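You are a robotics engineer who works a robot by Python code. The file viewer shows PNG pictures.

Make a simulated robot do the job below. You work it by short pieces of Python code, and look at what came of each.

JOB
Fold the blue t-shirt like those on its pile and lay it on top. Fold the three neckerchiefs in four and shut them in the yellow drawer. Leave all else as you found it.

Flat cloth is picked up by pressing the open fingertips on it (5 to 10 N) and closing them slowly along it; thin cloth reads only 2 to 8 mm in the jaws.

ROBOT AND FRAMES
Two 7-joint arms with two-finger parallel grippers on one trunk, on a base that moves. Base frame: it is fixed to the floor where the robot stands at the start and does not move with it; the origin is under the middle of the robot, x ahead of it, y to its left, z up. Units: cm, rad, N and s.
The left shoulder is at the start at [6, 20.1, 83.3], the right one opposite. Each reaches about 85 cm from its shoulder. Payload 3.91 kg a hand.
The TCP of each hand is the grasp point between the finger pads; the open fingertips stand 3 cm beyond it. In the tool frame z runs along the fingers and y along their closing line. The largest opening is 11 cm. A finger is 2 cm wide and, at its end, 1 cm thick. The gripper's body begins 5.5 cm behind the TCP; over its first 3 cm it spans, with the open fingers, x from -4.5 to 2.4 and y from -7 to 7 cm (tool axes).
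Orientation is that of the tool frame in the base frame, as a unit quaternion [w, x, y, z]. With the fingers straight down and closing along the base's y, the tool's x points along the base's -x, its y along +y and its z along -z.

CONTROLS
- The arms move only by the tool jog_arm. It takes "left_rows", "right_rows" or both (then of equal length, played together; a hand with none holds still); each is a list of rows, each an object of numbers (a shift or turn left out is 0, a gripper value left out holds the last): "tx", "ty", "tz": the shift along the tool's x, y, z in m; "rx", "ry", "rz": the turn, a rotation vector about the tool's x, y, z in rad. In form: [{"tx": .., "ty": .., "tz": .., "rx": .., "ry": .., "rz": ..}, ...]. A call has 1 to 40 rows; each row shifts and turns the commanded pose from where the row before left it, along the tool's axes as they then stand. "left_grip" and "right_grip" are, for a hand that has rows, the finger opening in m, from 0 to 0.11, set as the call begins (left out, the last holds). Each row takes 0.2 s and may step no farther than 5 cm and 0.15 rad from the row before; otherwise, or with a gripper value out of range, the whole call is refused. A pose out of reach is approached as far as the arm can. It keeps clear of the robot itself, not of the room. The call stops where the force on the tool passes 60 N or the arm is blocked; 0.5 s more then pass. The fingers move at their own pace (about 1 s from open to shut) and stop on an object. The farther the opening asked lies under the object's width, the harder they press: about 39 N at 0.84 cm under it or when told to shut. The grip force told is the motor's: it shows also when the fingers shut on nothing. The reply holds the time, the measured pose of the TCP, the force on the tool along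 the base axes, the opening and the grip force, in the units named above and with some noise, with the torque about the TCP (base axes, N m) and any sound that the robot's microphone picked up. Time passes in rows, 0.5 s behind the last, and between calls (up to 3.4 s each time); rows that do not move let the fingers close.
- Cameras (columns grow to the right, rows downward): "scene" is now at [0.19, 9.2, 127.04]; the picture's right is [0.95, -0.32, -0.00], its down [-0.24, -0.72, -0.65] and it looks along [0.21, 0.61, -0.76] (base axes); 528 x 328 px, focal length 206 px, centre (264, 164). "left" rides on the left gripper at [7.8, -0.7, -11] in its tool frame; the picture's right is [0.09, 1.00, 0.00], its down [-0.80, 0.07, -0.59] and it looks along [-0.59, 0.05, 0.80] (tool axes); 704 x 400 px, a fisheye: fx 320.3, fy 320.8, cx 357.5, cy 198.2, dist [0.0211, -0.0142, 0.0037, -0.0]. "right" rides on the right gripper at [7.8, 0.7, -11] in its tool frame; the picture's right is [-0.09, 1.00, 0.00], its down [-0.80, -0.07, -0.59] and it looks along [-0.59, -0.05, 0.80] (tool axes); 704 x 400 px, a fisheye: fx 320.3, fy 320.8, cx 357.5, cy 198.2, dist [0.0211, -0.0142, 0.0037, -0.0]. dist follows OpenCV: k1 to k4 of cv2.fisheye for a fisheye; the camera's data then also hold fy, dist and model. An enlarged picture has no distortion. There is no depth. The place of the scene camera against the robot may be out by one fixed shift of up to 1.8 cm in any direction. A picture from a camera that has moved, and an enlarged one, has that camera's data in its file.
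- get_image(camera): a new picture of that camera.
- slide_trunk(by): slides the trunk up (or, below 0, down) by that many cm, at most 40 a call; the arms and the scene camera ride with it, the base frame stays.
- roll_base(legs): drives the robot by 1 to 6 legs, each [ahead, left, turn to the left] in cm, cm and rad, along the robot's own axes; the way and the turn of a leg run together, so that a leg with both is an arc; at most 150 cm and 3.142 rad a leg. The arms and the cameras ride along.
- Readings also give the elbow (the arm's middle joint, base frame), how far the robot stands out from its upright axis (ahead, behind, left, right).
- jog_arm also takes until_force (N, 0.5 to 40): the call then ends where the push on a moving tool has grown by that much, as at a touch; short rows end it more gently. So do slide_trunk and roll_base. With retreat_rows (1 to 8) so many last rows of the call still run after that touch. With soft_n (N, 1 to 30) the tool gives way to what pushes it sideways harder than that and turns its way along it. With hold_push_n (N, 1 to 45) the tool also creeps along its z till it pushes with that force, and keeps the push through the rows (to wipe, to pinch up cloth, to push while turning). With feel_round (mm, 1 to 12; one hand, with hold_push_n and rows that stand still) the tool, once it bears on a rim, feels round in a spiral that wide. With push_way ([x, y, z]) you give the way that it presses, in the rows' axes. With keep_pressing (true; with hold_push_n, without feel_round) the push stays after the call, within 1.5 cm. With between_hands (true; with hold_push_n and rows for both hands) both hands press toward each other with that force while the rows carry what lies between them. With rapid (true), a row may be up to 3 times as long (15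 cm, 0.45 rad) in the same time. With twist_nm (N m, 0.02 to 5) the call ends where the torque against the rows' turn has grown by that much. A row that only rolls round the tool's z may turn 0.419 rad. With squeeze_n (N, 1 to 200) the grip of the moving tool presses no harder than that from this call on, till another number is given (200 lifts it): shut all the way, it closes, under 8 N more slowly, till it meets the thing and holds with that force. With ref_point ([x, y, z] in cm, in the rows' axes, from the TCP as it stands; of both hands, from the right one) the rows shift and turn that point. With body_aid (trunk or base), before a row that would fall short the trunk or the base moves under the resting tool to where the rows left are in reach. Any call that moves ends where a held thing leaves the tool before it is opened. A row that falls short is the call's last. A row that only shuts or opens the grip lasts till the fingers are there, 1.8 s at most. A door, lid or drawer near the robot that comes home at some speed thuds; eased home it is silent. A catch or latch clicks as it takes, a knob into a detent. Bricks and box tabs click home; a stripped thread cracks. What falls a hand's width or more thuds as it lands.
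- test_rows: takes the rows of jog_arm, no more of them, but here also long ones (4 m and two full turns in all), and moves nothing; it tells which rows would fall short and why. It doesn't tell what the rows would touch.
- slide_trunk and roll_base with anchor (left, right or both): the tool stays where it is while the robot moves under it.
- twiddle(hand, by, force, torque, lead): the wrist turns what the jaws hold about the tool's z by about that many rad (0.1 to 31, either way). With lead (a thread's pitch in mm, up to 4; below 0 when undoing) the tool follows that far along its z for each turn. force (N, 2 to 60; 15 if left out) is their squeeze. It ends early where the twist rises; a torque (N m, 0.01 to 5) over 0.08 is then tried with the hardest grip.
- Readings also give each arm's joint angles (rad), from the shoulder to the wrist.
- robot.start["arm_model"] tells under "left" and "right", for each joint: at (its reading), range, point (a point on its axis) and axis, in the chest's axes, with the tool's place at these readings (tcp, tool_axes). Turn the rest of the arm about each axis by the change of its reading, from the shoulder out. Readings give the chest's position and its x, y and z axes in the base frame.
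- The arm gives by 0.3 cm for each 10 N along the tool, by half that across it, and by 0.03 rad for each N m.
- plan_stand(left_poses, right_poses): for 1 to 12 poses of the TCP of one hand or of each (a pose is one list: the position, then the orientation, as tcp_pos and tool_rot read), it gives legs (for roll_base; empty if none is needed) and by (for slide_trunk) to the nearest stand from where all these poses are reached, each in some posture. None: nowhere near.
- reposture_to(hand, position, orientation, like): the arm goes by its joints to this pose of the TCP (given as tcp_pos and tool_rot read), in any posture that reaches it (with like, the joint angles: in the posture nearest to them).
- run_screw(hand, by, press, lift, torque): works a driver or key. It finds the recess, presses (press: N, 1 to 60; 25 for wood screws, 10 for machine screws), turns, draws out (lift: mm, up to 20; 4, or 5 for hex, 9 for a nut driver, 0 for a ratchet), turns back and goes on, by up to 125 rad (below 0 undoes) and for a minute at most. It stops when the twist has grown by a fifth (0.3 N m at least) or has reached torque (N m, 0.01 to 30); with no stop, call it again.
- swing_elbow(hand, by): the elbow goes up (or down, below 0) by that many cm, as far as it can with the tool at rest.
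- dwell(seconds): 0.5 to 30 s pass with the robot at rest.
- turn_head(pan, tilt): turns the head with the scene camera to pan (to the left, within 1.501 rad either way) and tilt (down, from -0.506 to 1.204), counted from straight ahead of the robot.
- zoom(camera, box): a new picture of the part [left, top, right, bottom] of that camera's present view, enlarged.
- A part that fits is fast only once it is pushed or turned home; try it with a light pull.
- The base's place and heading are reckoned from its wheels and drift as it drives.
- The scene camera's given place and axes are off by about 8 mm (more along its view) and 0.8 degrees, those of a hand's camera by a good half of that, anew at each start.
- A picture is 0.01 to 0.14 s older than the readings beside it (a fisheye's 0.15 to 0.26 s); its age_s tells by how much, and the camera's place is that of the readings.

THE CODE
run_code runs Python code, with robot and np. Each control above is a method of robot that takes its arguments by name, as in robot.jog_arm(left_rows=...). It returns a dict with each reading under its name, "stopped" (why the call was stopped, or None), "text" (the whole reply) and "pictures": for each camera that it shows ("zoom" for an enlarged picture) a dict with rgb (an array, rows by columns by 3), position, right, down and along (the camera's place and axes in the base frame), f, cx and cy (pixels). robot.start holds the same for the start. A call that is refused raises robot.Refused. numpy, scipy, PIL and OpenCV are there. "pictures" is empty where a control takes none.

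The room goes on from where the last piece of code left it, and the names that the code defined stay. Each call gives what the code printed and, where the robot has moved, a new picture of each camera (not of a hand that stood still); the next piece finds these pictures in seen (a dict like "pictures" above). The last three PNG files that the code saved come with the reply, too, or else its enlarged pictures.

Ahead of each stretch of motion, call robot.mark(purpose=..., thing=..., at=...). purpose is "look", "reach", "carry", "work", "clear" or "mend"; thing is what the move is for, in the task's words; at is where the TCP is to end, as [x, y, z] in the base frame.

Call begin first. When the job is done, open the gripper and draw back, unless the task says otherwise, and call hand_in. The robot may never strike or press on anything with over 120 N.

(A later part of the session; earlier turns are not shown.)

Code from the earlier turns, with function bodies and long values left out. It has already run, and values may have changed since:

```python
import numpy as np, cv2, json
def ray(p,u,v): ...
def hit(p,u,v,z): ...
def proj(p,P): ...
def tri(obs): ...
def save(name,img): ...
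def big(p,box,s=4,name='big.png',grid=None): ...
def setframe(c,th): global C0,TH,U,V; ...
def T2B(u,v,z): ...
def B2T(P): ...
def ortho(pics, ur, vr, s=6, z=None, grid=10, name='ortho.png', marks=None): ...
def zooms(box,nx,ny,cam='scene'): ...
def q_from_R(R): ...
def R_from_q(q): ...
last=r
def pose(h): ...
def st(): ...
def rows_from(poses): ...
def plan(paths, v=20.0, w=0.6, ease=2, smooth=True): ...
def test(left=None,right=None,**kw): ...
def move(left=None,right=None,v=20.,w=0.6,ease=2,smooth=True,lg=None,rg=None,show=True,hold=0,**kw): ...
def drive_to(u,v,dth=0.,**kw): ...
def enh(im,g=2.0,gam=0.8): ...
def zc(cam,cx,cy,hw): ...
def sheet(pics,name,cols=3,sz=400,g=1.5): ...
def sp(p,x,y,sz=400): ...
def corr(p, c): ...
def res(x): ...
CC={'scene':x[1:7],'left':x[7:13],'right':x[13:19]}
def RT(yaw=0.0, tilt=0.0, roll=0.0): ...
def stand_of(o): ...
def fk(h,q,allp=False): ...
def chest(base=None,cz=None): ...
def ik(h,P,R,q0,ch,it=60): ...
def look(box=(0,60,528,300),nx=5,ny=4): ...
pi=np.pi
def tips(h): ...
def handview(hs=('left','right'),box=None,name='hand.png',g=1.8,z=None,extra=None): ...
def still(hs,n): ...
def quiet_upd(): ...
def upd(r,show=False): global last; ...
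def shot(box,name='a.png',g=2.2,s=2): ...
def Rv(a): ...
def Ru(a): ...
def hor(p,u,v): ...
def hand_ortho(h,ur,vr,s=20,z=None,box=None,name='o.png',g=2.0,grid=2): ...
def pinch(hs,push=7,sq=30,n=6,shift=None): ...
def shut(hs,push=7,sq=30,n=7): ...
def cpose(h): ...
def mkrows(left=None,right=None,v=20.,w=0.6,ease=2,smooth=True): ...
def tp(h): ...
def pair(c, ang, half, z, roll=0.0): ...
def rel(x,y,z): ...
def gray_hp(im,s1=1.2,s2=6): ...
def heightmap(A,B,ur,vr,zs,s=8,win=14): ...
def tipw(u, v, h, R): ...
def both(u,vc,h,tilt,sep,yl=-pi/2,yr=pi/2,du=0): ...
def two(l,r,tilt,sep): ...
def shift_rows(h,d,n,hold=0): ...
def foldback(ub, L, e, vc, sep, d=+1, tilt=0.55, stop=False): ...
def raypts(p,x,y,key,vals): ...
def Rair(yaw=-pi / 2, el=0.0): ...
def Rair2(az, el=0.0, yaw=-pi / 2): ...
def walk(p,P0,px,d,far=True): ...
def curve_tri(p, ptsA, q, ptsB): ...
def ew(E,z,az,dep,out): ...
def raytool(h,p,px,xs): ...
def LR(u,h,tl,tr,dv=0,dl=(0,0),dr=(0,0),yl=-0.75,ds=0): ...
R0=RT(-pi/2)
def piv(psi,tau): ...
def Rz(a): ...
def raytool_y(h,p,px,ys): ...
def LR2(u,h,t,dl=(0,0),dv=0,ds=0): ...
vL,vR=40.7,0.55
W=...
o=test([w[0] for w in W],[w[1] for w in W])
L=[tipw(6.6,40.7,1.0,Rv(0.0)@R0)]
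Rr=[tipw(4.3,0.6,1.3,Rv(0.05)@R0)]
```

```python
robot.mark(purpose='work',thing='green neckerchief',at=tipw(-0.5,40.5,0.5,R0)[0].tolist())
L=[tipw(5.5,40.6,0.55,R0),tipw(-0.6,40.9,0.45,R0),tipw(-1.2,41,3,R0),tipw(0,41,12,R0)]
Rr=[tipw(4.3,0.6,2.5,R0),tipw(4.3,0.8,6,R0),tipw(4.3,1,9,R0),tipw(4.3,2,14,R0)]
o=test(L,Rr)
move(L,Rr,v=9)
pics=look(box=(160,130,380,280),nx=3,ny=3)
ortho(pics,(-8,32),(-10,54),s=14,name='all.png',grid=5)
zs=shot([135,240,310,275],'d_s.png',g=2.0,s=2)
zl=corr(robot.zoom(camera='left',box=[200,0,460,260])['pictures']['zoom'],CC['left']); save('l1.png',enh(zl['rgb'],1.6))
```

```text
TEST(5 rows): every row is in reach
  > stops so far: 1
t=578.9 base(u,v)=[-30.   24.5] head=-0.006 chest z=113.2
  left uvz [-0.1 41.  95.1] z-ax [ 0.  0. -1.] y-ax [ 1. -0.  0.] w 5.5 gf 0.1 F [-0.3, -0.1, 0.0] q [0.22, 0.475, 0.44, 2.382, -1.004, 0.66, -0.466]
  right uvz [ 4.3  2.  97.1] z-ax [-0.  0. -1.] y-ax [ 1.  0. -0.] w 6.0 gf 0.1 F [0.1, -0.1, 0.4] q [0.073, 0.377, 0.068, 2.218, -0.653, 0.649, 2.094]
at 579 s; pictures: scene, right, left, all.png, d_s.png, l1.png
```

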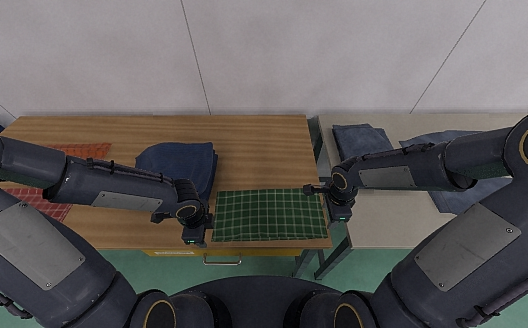

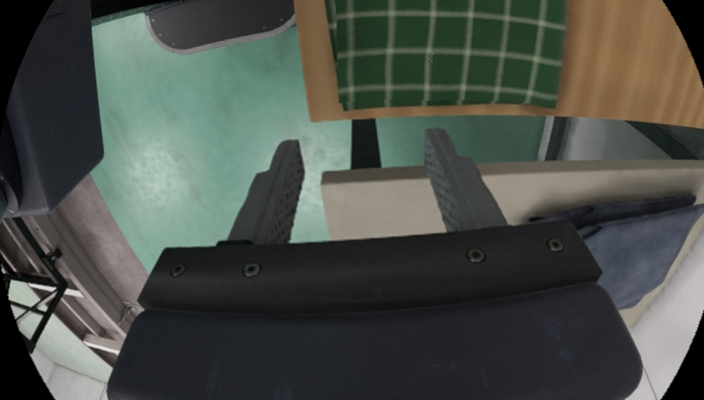

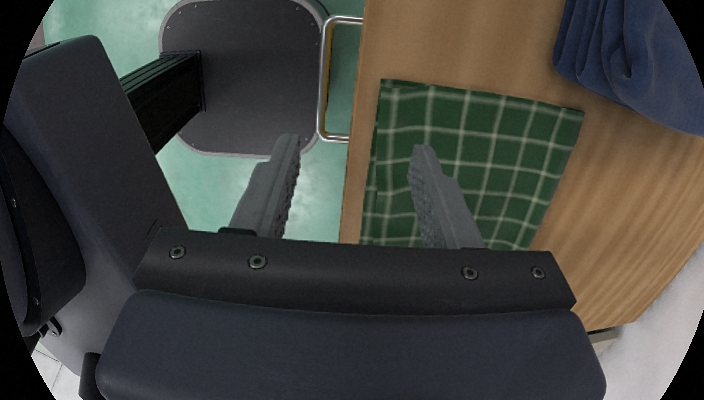

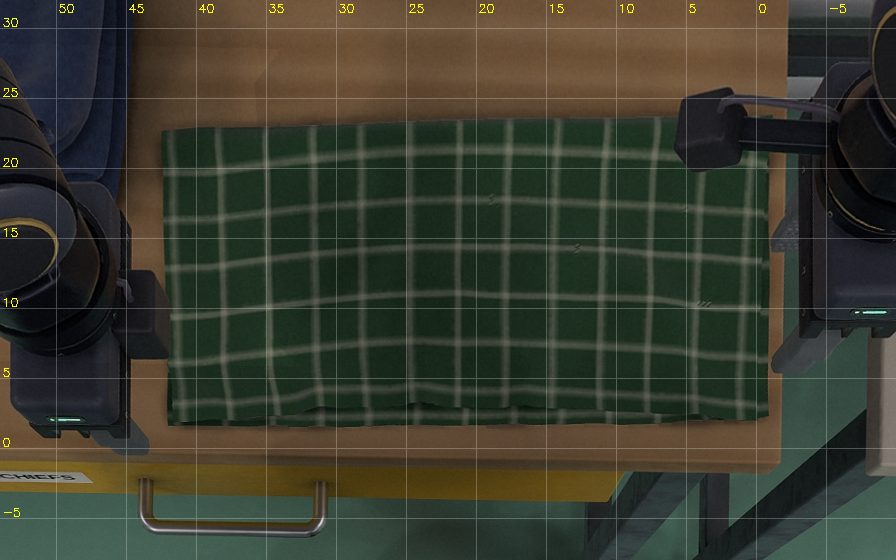

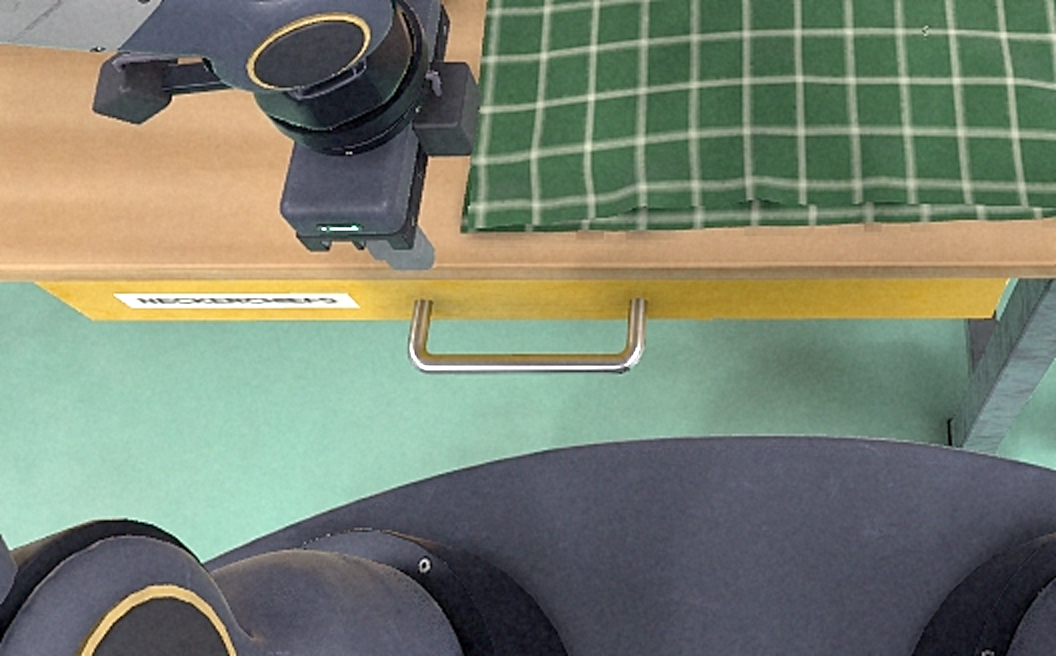

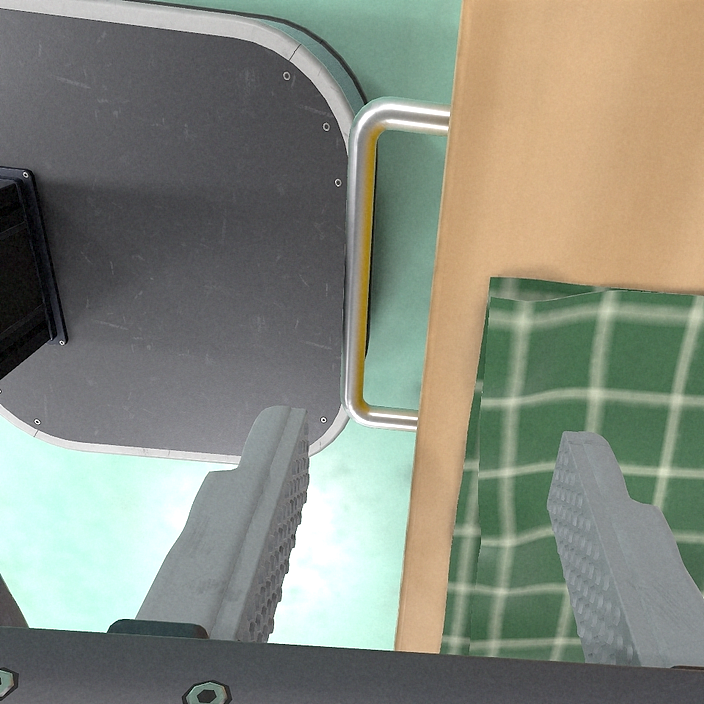

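```python
for nm,obs in [('bar left',[(zs,416/2,364/2),(zl,364,113)]),('bar right',[(zs,634/2,365/2),(zl,353,417)])]:
    X,e=tri(obs); print(nm,B2T(X).round(1),np.round(e,2))
print('post roots',raypts(zs,423/2,302/2,'z',[70,71,72,73]),raypts(zs,639/2,301/2,'z',[71,72]))
print('front bottom',raypts(zs,93/2,320/2,'u',[1,2,3]),raypts(zs,995/2,318/2,'u',[1,2,3]))
print('table edge',B2T(hit(zl,440,230,80)).round(1),B2T(hit(zs,530/2,267/2,80)).round(1))
```

```text
bar left [-3.4 45.9 70.8] [0.08 0.08]
bar right [-3.7 32.  71.2] [0.23 0.23]
post roots [array([ 0.5, 46.3, 70. ]), array([ 0.2, 46. , 71. ]), array([-0.1, 45.8, 72. ]), array([-0.4, 45.5, 73. ])] [array([-0., 32., 71.]), array([-0.3, 31.9, 72. ])]
front bottom [array([ 1. , 70.1, 65.4]), array([ 2. , 72. , 61.6]), array([ 3. , 74. , 57.8])] [array([ 1. ,  7.2, 61. ]), array([ 2. ,  6.5, 57. ]), array([ 3. ,  5.9, 53.1])]
table edge [ 0.  43.4 80. ] [-0.4 37.6 80. ]
at 579 s; pictures: none, as the robot has not moved
```

```python
RD=Rv(0.85)@R0
HB=T2B(-3.55,39,71)
robot.mark(purpose='reach',thing='yellow drawer',at=(HB-1.4*RD[:,2]).tolist())
drive_to(-62,22,dth=-0.012)
L=[(HB-1.4*RD[:,2]-9*RD[:,2],RD)]
o=test(L)
zs=shot([150,150,340,240],'d_s.png',g=1.8,s=2)
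```

```text
leg [-3.1942e+01 -2.7760e+00 -6.0000e-03]
  > stops so far: 1
t=581.1 base(u,v)=[-62.4  21.6] head=-0.009 chest z=113.2
  left uvz [-32.4  38.2  95. ] z-ax [ 0.  0. -1.] y-ax [ 1. -0.  0.] w 5.5 gf 0.1 F [0.3, 0.0, 0.1] q [0.218, 0.476, 0.438, 2.381, -1.005, 0.66, -0.466]
  right uvz [-28.   -0.7  97. ] z-ax [-0.  0. -1.] y-ax [ 1.  0. -0.] w 6.0 gf 0.0 F [0.1, 0.4, 0.2] q [0.073, 0.379, 0.068, 2.217, -0.653, 0.649, 2.094]
TEST(8 rows): every row is in reach
at 581 s; pictures: scene, right, left, d_s.png
```

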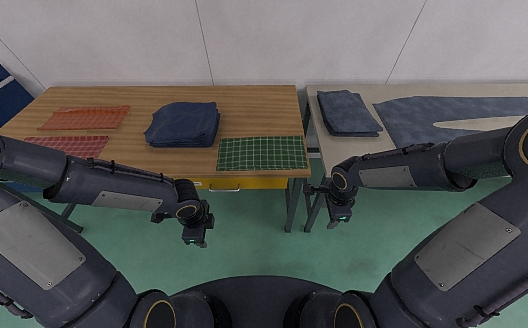

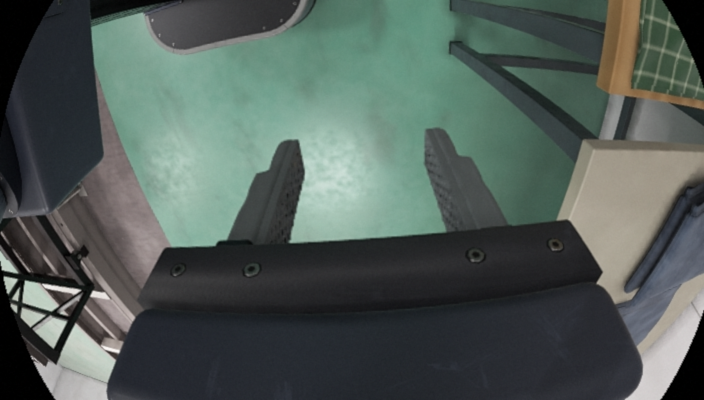

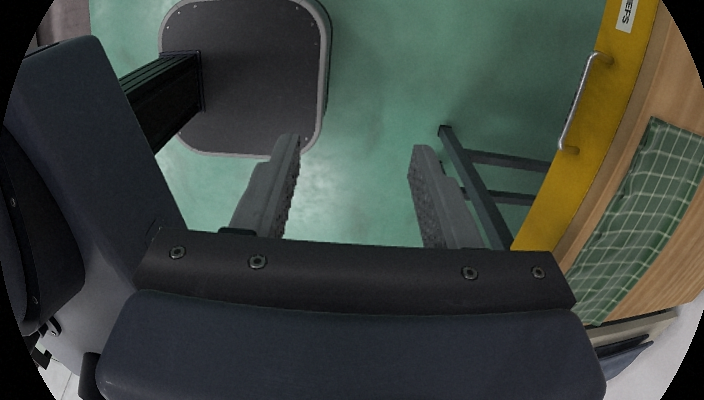

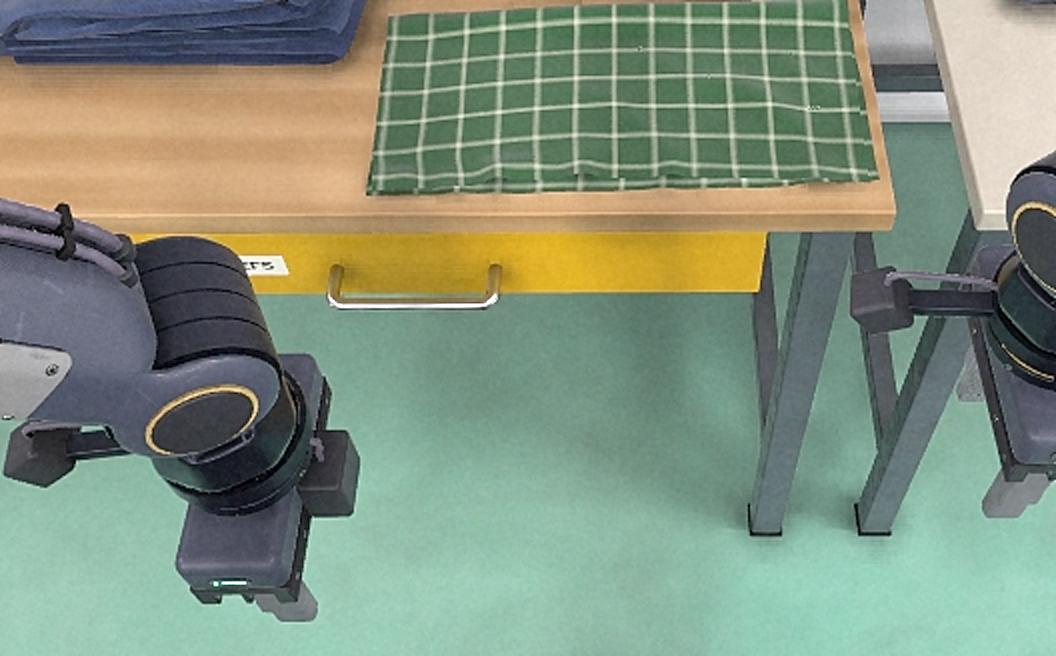

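```python
zl=corr(robot.zoom(camera='left',box=[520,20,680,180])['pictures']['zoom'],CC['left']); save('l1.png',enh(zl['rgb'],1.8))
move(L,v=20,w=0.7,lg=3.6)
hv=handview(('left',),box=[230,0,490,260]); zl2=hv['left']
```

```text
> stops so far: 1
t=584.4 base(u,v)=[-62.4  21.6] head=-0.009 chest z=113.2
  left uvz [-11.4  39.   77.9] z-ax [ 0.75  0.   -0.66] y-ax [ 0.66 -0.    0.75] w 3.6 gf 0.1 F [-1.6, -1.4, -0.7] q [-0.663, 1.684, -0.869, 1.943, -0.016, -0.913, -0.747]
  right uvz [-28.2  -0.8  97. ] z-ax [-0.  0. -1.] y-ax [ 1.  0. -0.] w 6.0 gf 0.1 F [-0.1, 0.3, 0.3] q [0.073, 0.374, 0.07, 2.22, -0.651, 0.651, 2.094]
at 584 s; pictures: scene, left, l1.png, hand.png
```

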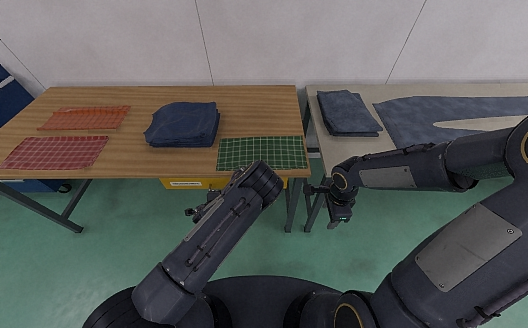

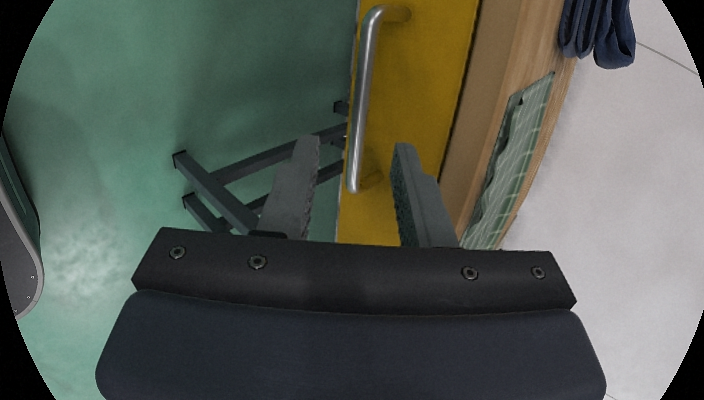

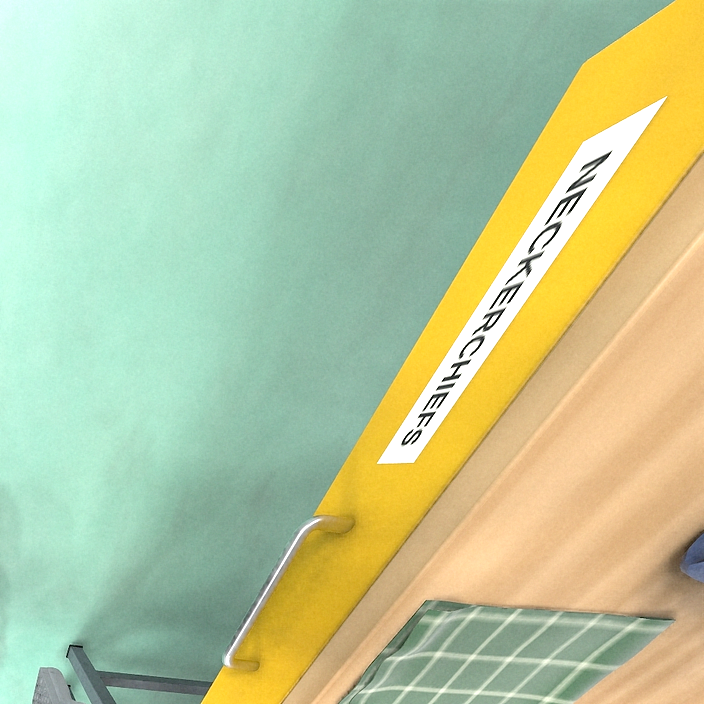

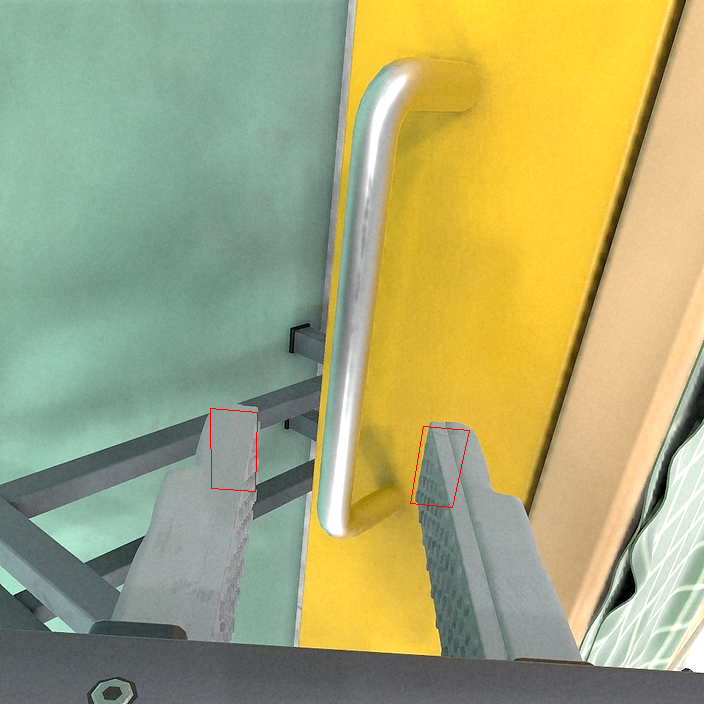

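```python
P,R=pose('left')
for nm,obs in [('bar left',[(zl,311,523),(zl2,385,88)]),('bar right',[(zl,227,662),(zl2,333,524)]),('root left',[(zl,350,524),(zl2,470,87)])]:
    X,e=tri(obs); print(nm,B2T(X).round(1),(R.T@(X-P)).round(2),np.round(e,2))
print(last['left_elbow'],B2T(last['left_elbow']))
L=[(HB-1.4*RD[:,2],RD),(HB-1.4*RD[:,2]-12*U,RD),(HB-1.4*Rv(0.6)@R0[:,2]-25*U,Rv(0.6)@R0)]
o=test(L)
```

```text
bar left [-3.7 45.6 71.9] [6.55 0.54 9.79] [0.11 0.11]
bar right [-3.1 31.8 71. ] [-7.2   0.28 10.78] [0.18 0.18]
root left [-0.9 45.8 72.5] [ 6.74  2.88 11.44] [0.05 0.05]
[18.6, 47.4, 116.7] [-30.26606287  20.90158419 116.7       ]
TEST(11 rows): left hand would fall short: row 11 (row 11: the arm would meet the robot's body; short by 1.2 cm and 0.017 rad; the last pose is in reach with the trunk moved by -10.0 cm; with body_aid the robot looks for a place from which the rows are in reach)
at 584 s; pictures: scene
```

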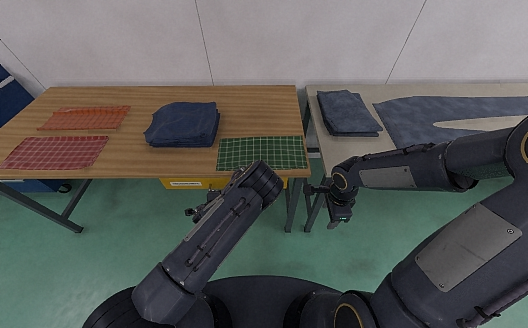

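```python
G=P+R@np.array([0,0.35,8.55])
move([(G,R)],v=9,lg=2.8,until_force=6,show=False)
upd(robot.jog_arm(**still(['left'],4),left_grip=0.0,squeeze_n=30),show=True)
hv=handview(('left',),box=[230,0,490,260])
```

```text
> stops so far: 1
  > stops so far: 1
t=589.7 base(u,v)=[-62.4  21.6] head=-0.009 chest z=113.2
  left uvz [-4.7 39.  72.6] z-ax [ 0.75  0.   -0.66] y-ax [ 0.66 -0.01  0.75] w 1.18 gf 24.0 F [1.2, 0.1, 0.4] q [-0.525, 1.784, -0.885, 1.604, -0.016, -0.745, -0.759]
  right uvz [-28.1  -0.8  97. ] z-ax [-0.  0. -1.] y-ax [ 1.  0. -0.] w 6.0 gf 0.0 F [-0.2, 0.0, 0.4] q [0.073, 0.374, 0.07, 2.222, -0.651, 0.651, 2.094]
at 590 s; pictures: scene, left, hand.png
```

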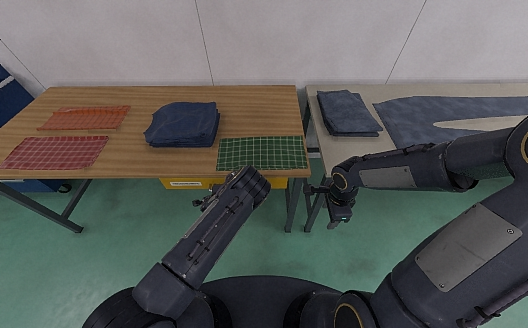

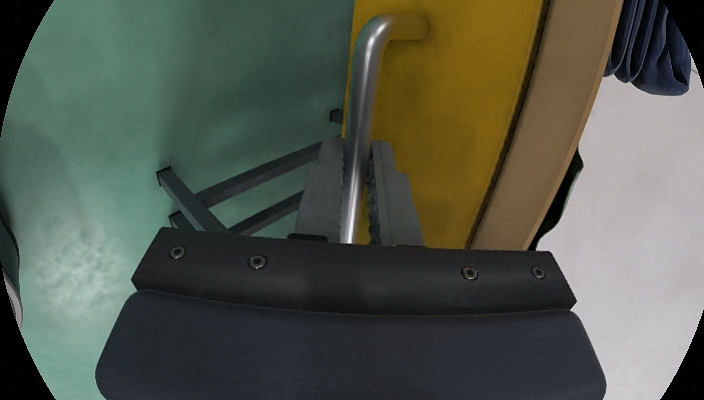

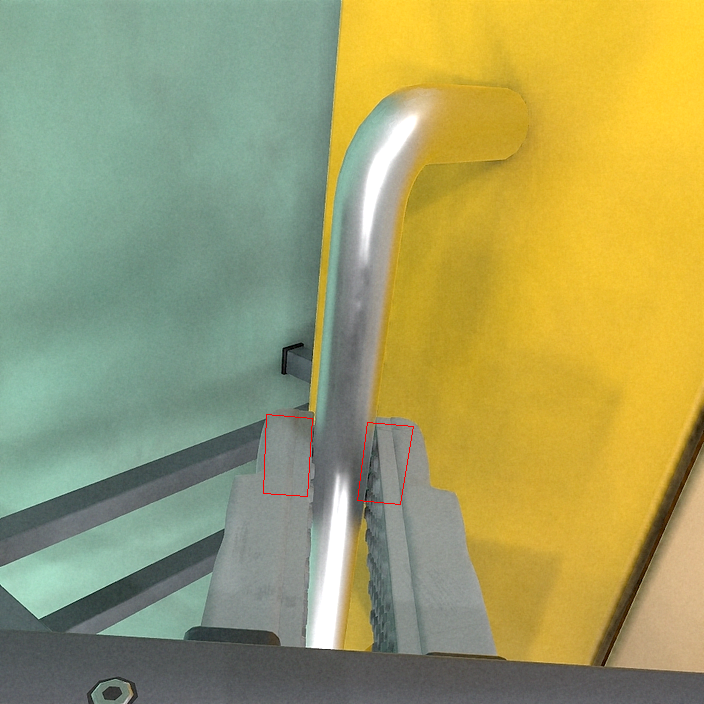

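```python
DP=-U+0.014*V
P,R=pose('left'); G0=P.copy()
robot.mark(purpose='work',thing='yellow drawer',at=(P+38*DP).tolist())
o=test([(P+18*DP,R)])
move([(P+18*DP,R)],v=8,soft_n=6)
zs=shot([130,160,330,260],'d_s.png',g=1.8,s=2)
```

```text
TEST(5 rows): every row is in reach
  > stops so far: 1
t=592.9 base(u,v)=[-62.4  21.6] head=-0.009 chest z=113.2
  left uvz [-22.7  39.3  72.6] z-ax [ 0.75  0.   -0.66] y-ax [ 0.66 -0.    0.75] w 1.18 gf 25.0 F [2.2, 2.4, -0.4] q [-0.682, 1.932, -0.677, 2.089, 0.271, -1.234, -0.805]
  right uvz [-28.1  -0.8  97. ] z-ax [-0.  0. -1.] y-ax [ 1.  0. -0.] w 6.0 gf 0.0 F [-0.2, 0.2, 0.3] q [0.073, 0.374, 0.07, 2.22, -0.651, 0.651, 2.094]
at 593 s; pictures: scene, left, d_s.png
```

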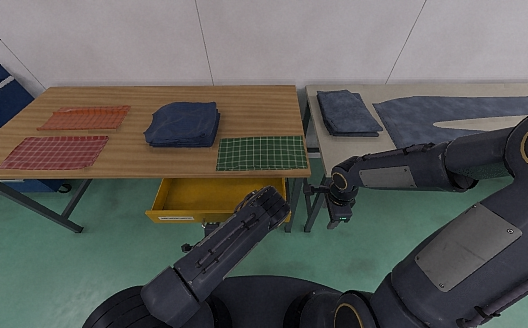

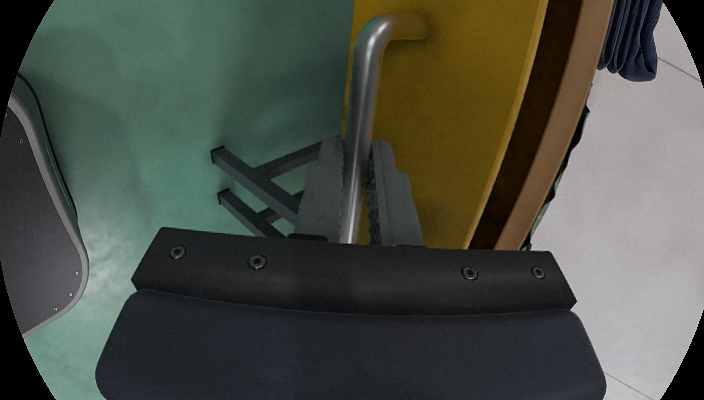

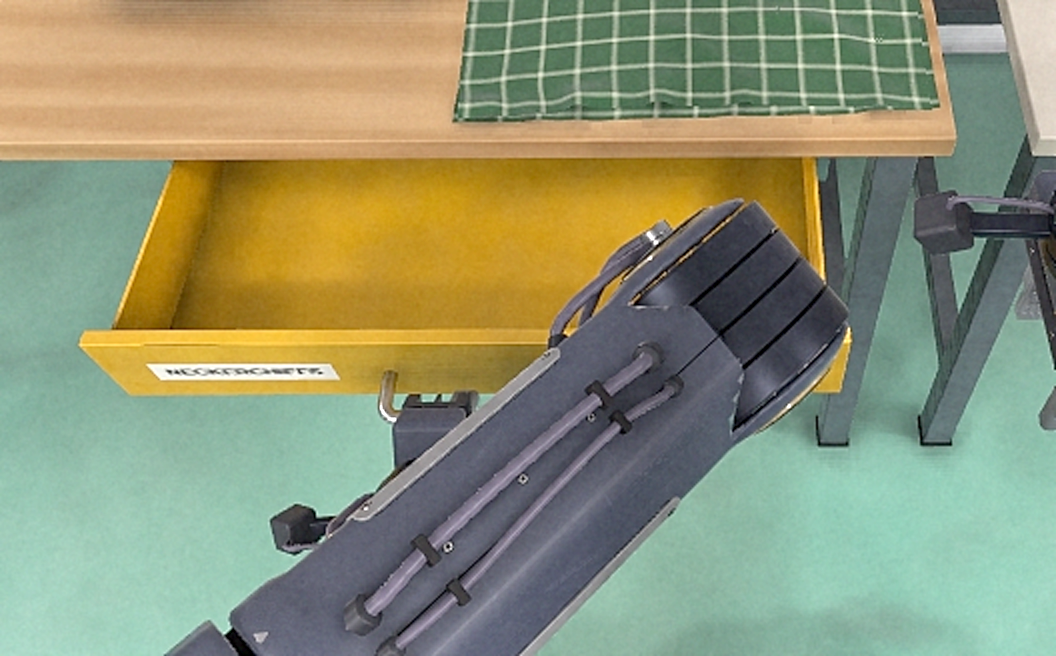

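```python
upd(robot.roll_base(legs=[[-19,0.1,0]],until_force=12),show=True)
print('travel',np.linalg.norm(pose('left')[0]-G0))
zs=shot([150,130,330,260],'d_s.png',g=1.8,s=2)
```

```text
STOPPED: stopped in leg 1: the force on the tool changed by as much as was asked; the commanded pose now lies on the row's line, as far along as the tool got
  > stops so far: 1
  > stopped in leg 1: the force on the tool changed by as much as was asked; the commanded pose now lies on the row's line, as far along as the tool got
t=598.3 base(u,v)=[-81.4  22.1] head=-0.013 chest z=113.2
  left uvz [-40.7  39.6  72.6] z-ax [ 0.76  0.   -0.65] y-ax [ 0.65 -0.    0.76] w 1.18 gf 23.8 F [-0.5, 0.1, -1.1] q [-0.677, 1.934, -0.684, 2.079, 0.274, -1.232, -0.805]
  right uvz [-46.7  -0.6  97. ] z-ax [-0.  0. -1.] y-ax [ 1. -0. -0.] w 6.0 gf 0.1 F [0.5, 0.5, 0.4] q [0.073, 0.374, 0.07, 2.22, -0.651, 0.651, 2.094]
travel 35.97128021074591
at 598 s; pictures: scene, right, left, d_s.png
```

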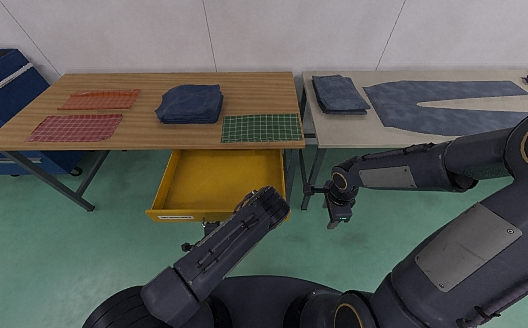

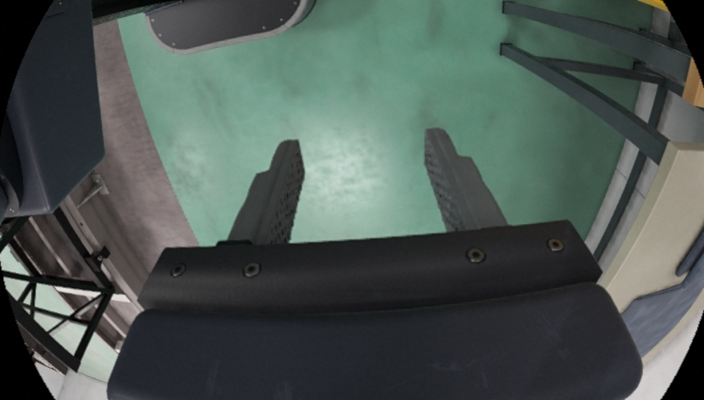

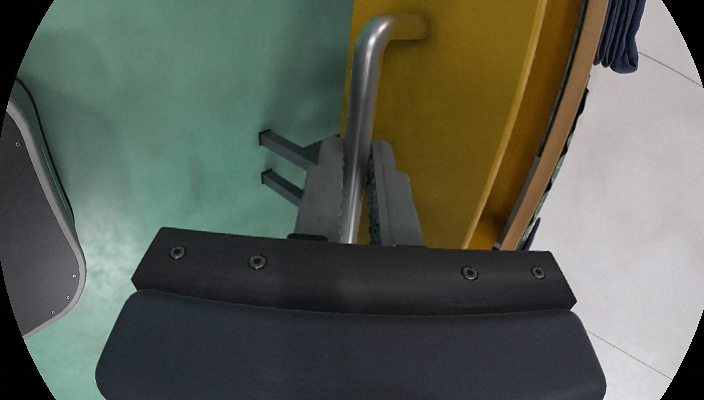

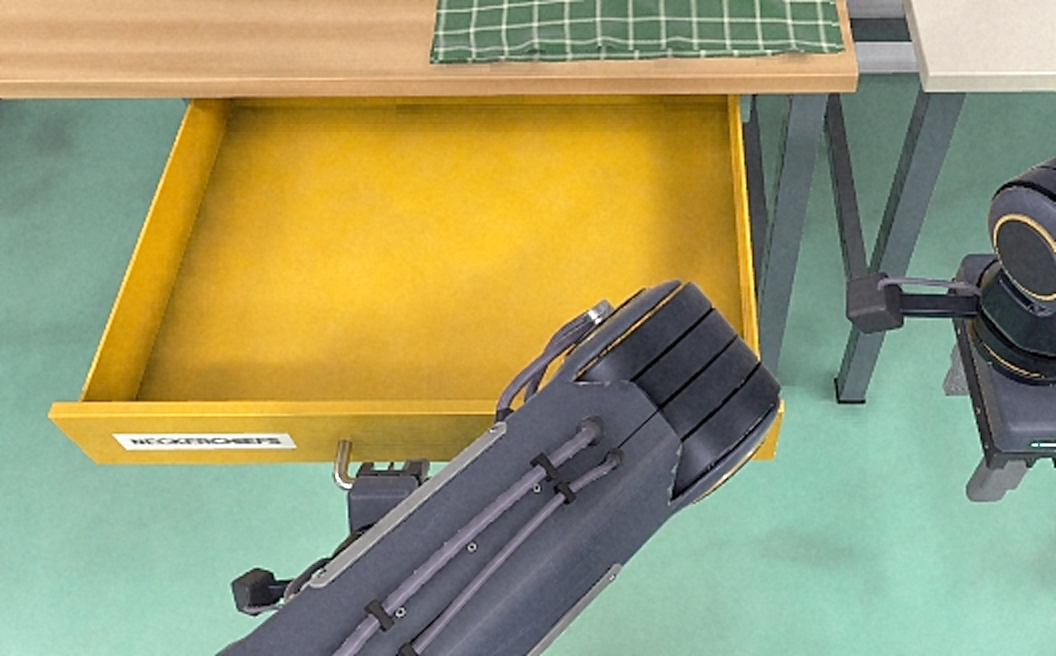

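```python
for nm,px,z in [('front top outer L',(50,404),76.5),('front top inner L',(80,402),76.5),('side top L far',(190,99),75),('side top L near',(84,400),75),('side top R far',(738,95),75),('side top R near',(757,360),75)]:
    print(nm,[B2T(hit(zs,px[0]/2,px[1]/2,zz)).round(1) for zz in (z-1,z+0.5)])
for nm,px in [('floor L near',(137,400)),('floor L far',(230,104)),('floor back R',(720,103))]:
    print(nm,[B2T(hit(zs,px[0]/2,px[1]/2,zz)).round(1) for zz in (65,66,67)])
print('front bottom',raypts(zs,92/2,463/2,'u',[-36.5,-36]),'top',raypts(zs,50/2,415/2,'u',[-36.5,-36]))
qL0=[0.3,0.9,0.6,1.7,-1.0,0.9,0.3]; qR0=[0.05,1.1,0.1,0.9,-0.5,1.0,-2.5]
for base in [(-45,30),(-45,22),(-43,36),(-45,14)]:
    ch=chest(base)
    q,e,er=ik('left',*tipw(4.5,20.6,0,RT(0,0.04)),qL0,ch); q2,e2,er2=ik('right',*tipw(22.6,20.6,0,RT(pi)),qR0,ch)
    print(base,round(e,1),q.round(2),round(e2,1),round(er2,2),q2.round(2))
```

```text
front top outer L [array([-33.8,  70.3,  75.5]), array([-34.6,  69.4,  77. ])]
front top inner L [array([-33.7,  67.9,  75.5]), array([-34.5,  67. ,  77. ])]
side top L far [array([ 2.2, 68.1, 74. ]), array([ 0.8, 67.3, 75.5])]
side top L near [array([-32.8,  68.5,  74. ]), array([-33.5,  67.6,  75.5])]
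side top R far [array([ 1.3,  9.5, 74. ]), array([-0. ,  9.7, 75.5])]
side top R near [array([-30.3,  10.3,  74. ]), array([-31.1,  10.5,  75.5])]
floor L near [array([-28.4,  68.6,  65. ]), array([-28.9,  68.1,  66. ]), array([-29.4,  67.6,  67. ])]
floor L far [array([ 9.6, 68.4, 65. ]), array([ 8.7, 67.9, 66. ]), array([ 7.8, 67.3, 67. ])]
floor back R [array([ 8.4, 10.5, 65. ]), array([ 7.5, 10.6, 66. ]), array([ 6.6, 10.7, 67. ])]
front bottom [array([-36.5,  68.6,  69.4]), array([-36. ,  69.2,  68.2])] top [array([-36.5,  67.9,  78.9]), array([-36. ,  68.6,  77.9])]
(-45, 30) 0.0 [-0.27  1.4   0.42  1.25 -1.01  0.93  1.17] 0.0 0.0 [-0.07  1.56  0.17  0.45 -0.56  1.22 -2.84]
(-45, 22) 0.0 [-0.12  1.27  0.38  1.45 -1.06  0.84  1.14] 3.1 0.08 [-0.23  1.82  0.19  0.06 -0.53  1.43 -2.85]
(-43, 36) 0.0 [-0.4   1.48  0.44  1.14 -0.99  0.98  1.22] 0.0 0.0 [ 0.03  1.4   0.15  0.74 -0.57  1.08 -2.85]
(-45, 14) 0.0 [ 0.03  1.17  0.35  1.58 -1.1   0.77  1.05] 19.4 0.55 [-0.38  2.03  0.2   0.06 -0.51  1.69 -2.88]
at 598 s; pictures: none, as the robot has not moved
```

```python
P,R=pose('left')
robot.mark(purpose='clear',thing='yellow drawer',at=T2B(-30,30,100).tolist())
L=[(P-3.2*R[:,2]+np.array([0,0,0.5]),R),tipw(-41,41,6,Rv(0.45)@R0),tipw(-31,36,16,Rv(0.15)@RT(-2.2)),tipw(-19,30,17,RT(-pi+0.02))]
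PR,RR=pose('right')
Rr=[(PR,RR),tipw(-45,2,14,RT(-1.2)),tipw(-42,10,15,RT(-0.6)),tipw(-39,16,16,RT(0))]
o=test(L,Rr)
```

```text
TEST(18 rows): every row is in reach
at 598 s; pictures: scene
```

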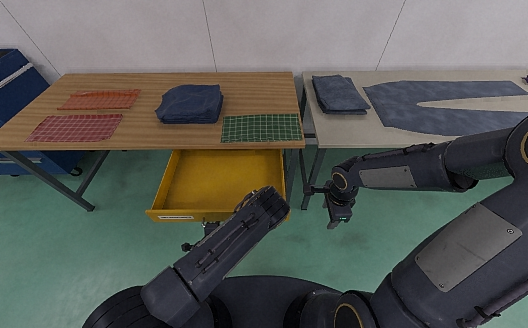

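```python
upd(robot.jog_arm(**still(['left'],2),left_grip=0.03))
move(L,Rr,v=18,w=0.7,rg=7)
print(B2T(last['left_elbow']),B2T(last['right_elbow']))
zs=shot([130,100,340,260],'d_s.png',g=1.8,s=2)
```

```text
> stops so far: 1
  > stops so far: 1
t=603.7 base(u,v)=[-81.4  22.1] head=-0.013 chest z=113.2
  left uvz [-19.   30.1  99.9] z-ax [ 0. -0. -1.] y-ax [ 0.02 -1.    0.  ] w 2.98 gf 0.1 F [0.1, 0.1, 0.2] q [-0.066, 1.073, 0.37, 0.983, -0.691, 1.293, -2.588]
  right uvz [-39.   16.1  99.1] z-ax [-0.  0. -1.] y-ax [0. 1. 0.] w 7.0 gf 0.1 F [0.1, 0.2, 0.6] q [-0.072, 0.728, 0.461, 1.84, -0.773, 0.963, 1.002]
[-45.26488419  45.46039847 129.        ] [-53.1246792   -5.64580098 137.5       ]
at 604 s; pictures: scene, right, left, d_s.png
```

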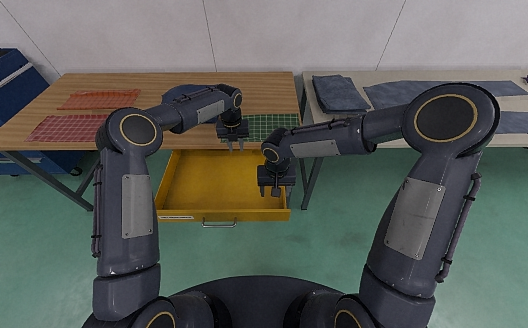

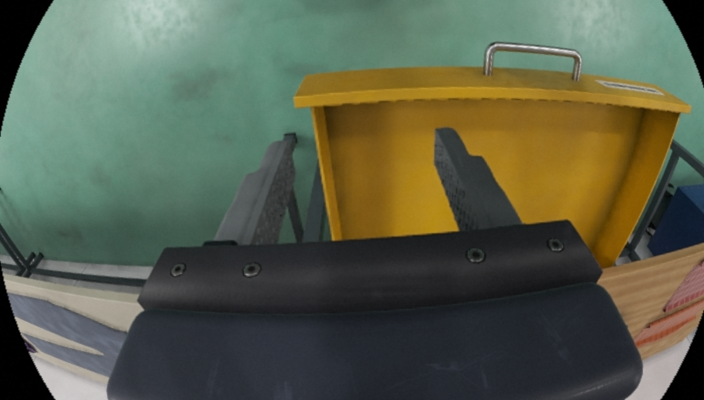

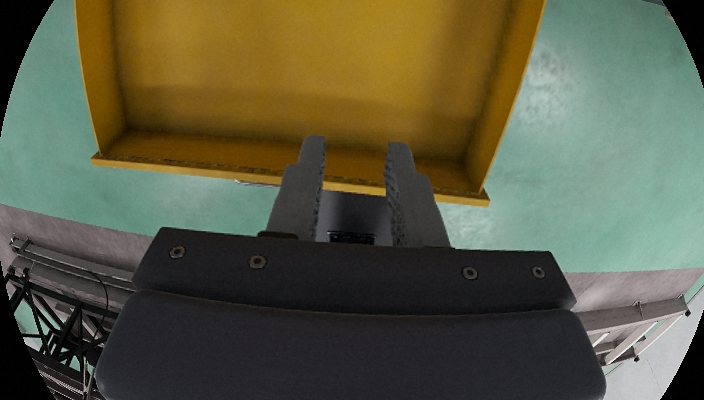

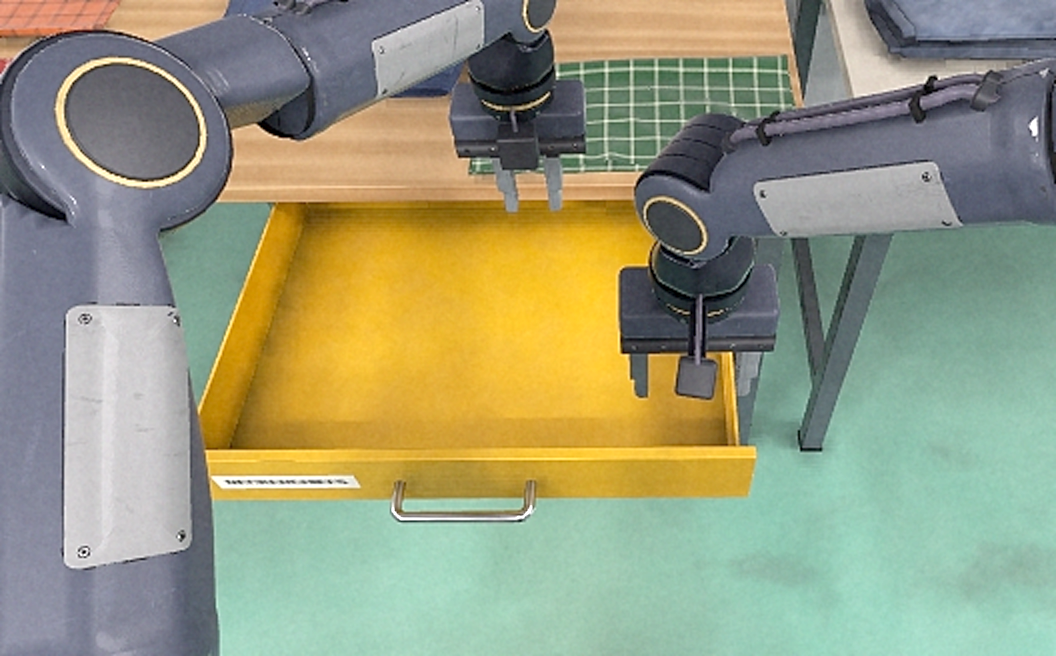

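```python
st()
```

```text
t=603.7 base(u,v)=[-81.4  22.1] head=-0.013 chest z=113.2
  left uvz [-19.   30.1  99.9] z-ax [ 0. -0. -1.] y-ax [ 0.02 -1.    0.  ] w 2.98 gf 0.1 F [0.1, 0.1, 0.2] q [-0.066, 1.073, 0.37, 0.983, -0.691, 1.293, -2.588]
  right uvz [-39.   16.1  99.1] z-ax [-0.  0. -1.] y-ax [0. 1. 0.] w 7.0 gf 0.1 F [0.1, 0.2, 0.6] q [-0.072, 0.728, 0.461, 1.84, -0.773, 0.963, 1.002]
at 604 s; pictures: none, as the robot has not moved
```

```python
r=robot.get_image(camera='scene'); p=r['pictures']['scene']
save('s.png',enh(cv2.resize(p['rgb'],None,fx=2.5,fy=2.5,interpolation=cv2.INTER_CUBIC),1.5))
zs=look((100,0,428,250),4,4)
o=ortho(zs,(-45,45),(-15,80),s=9,name='o.png')
```

```text
at 604 s; pictures: s.png, o.png
```

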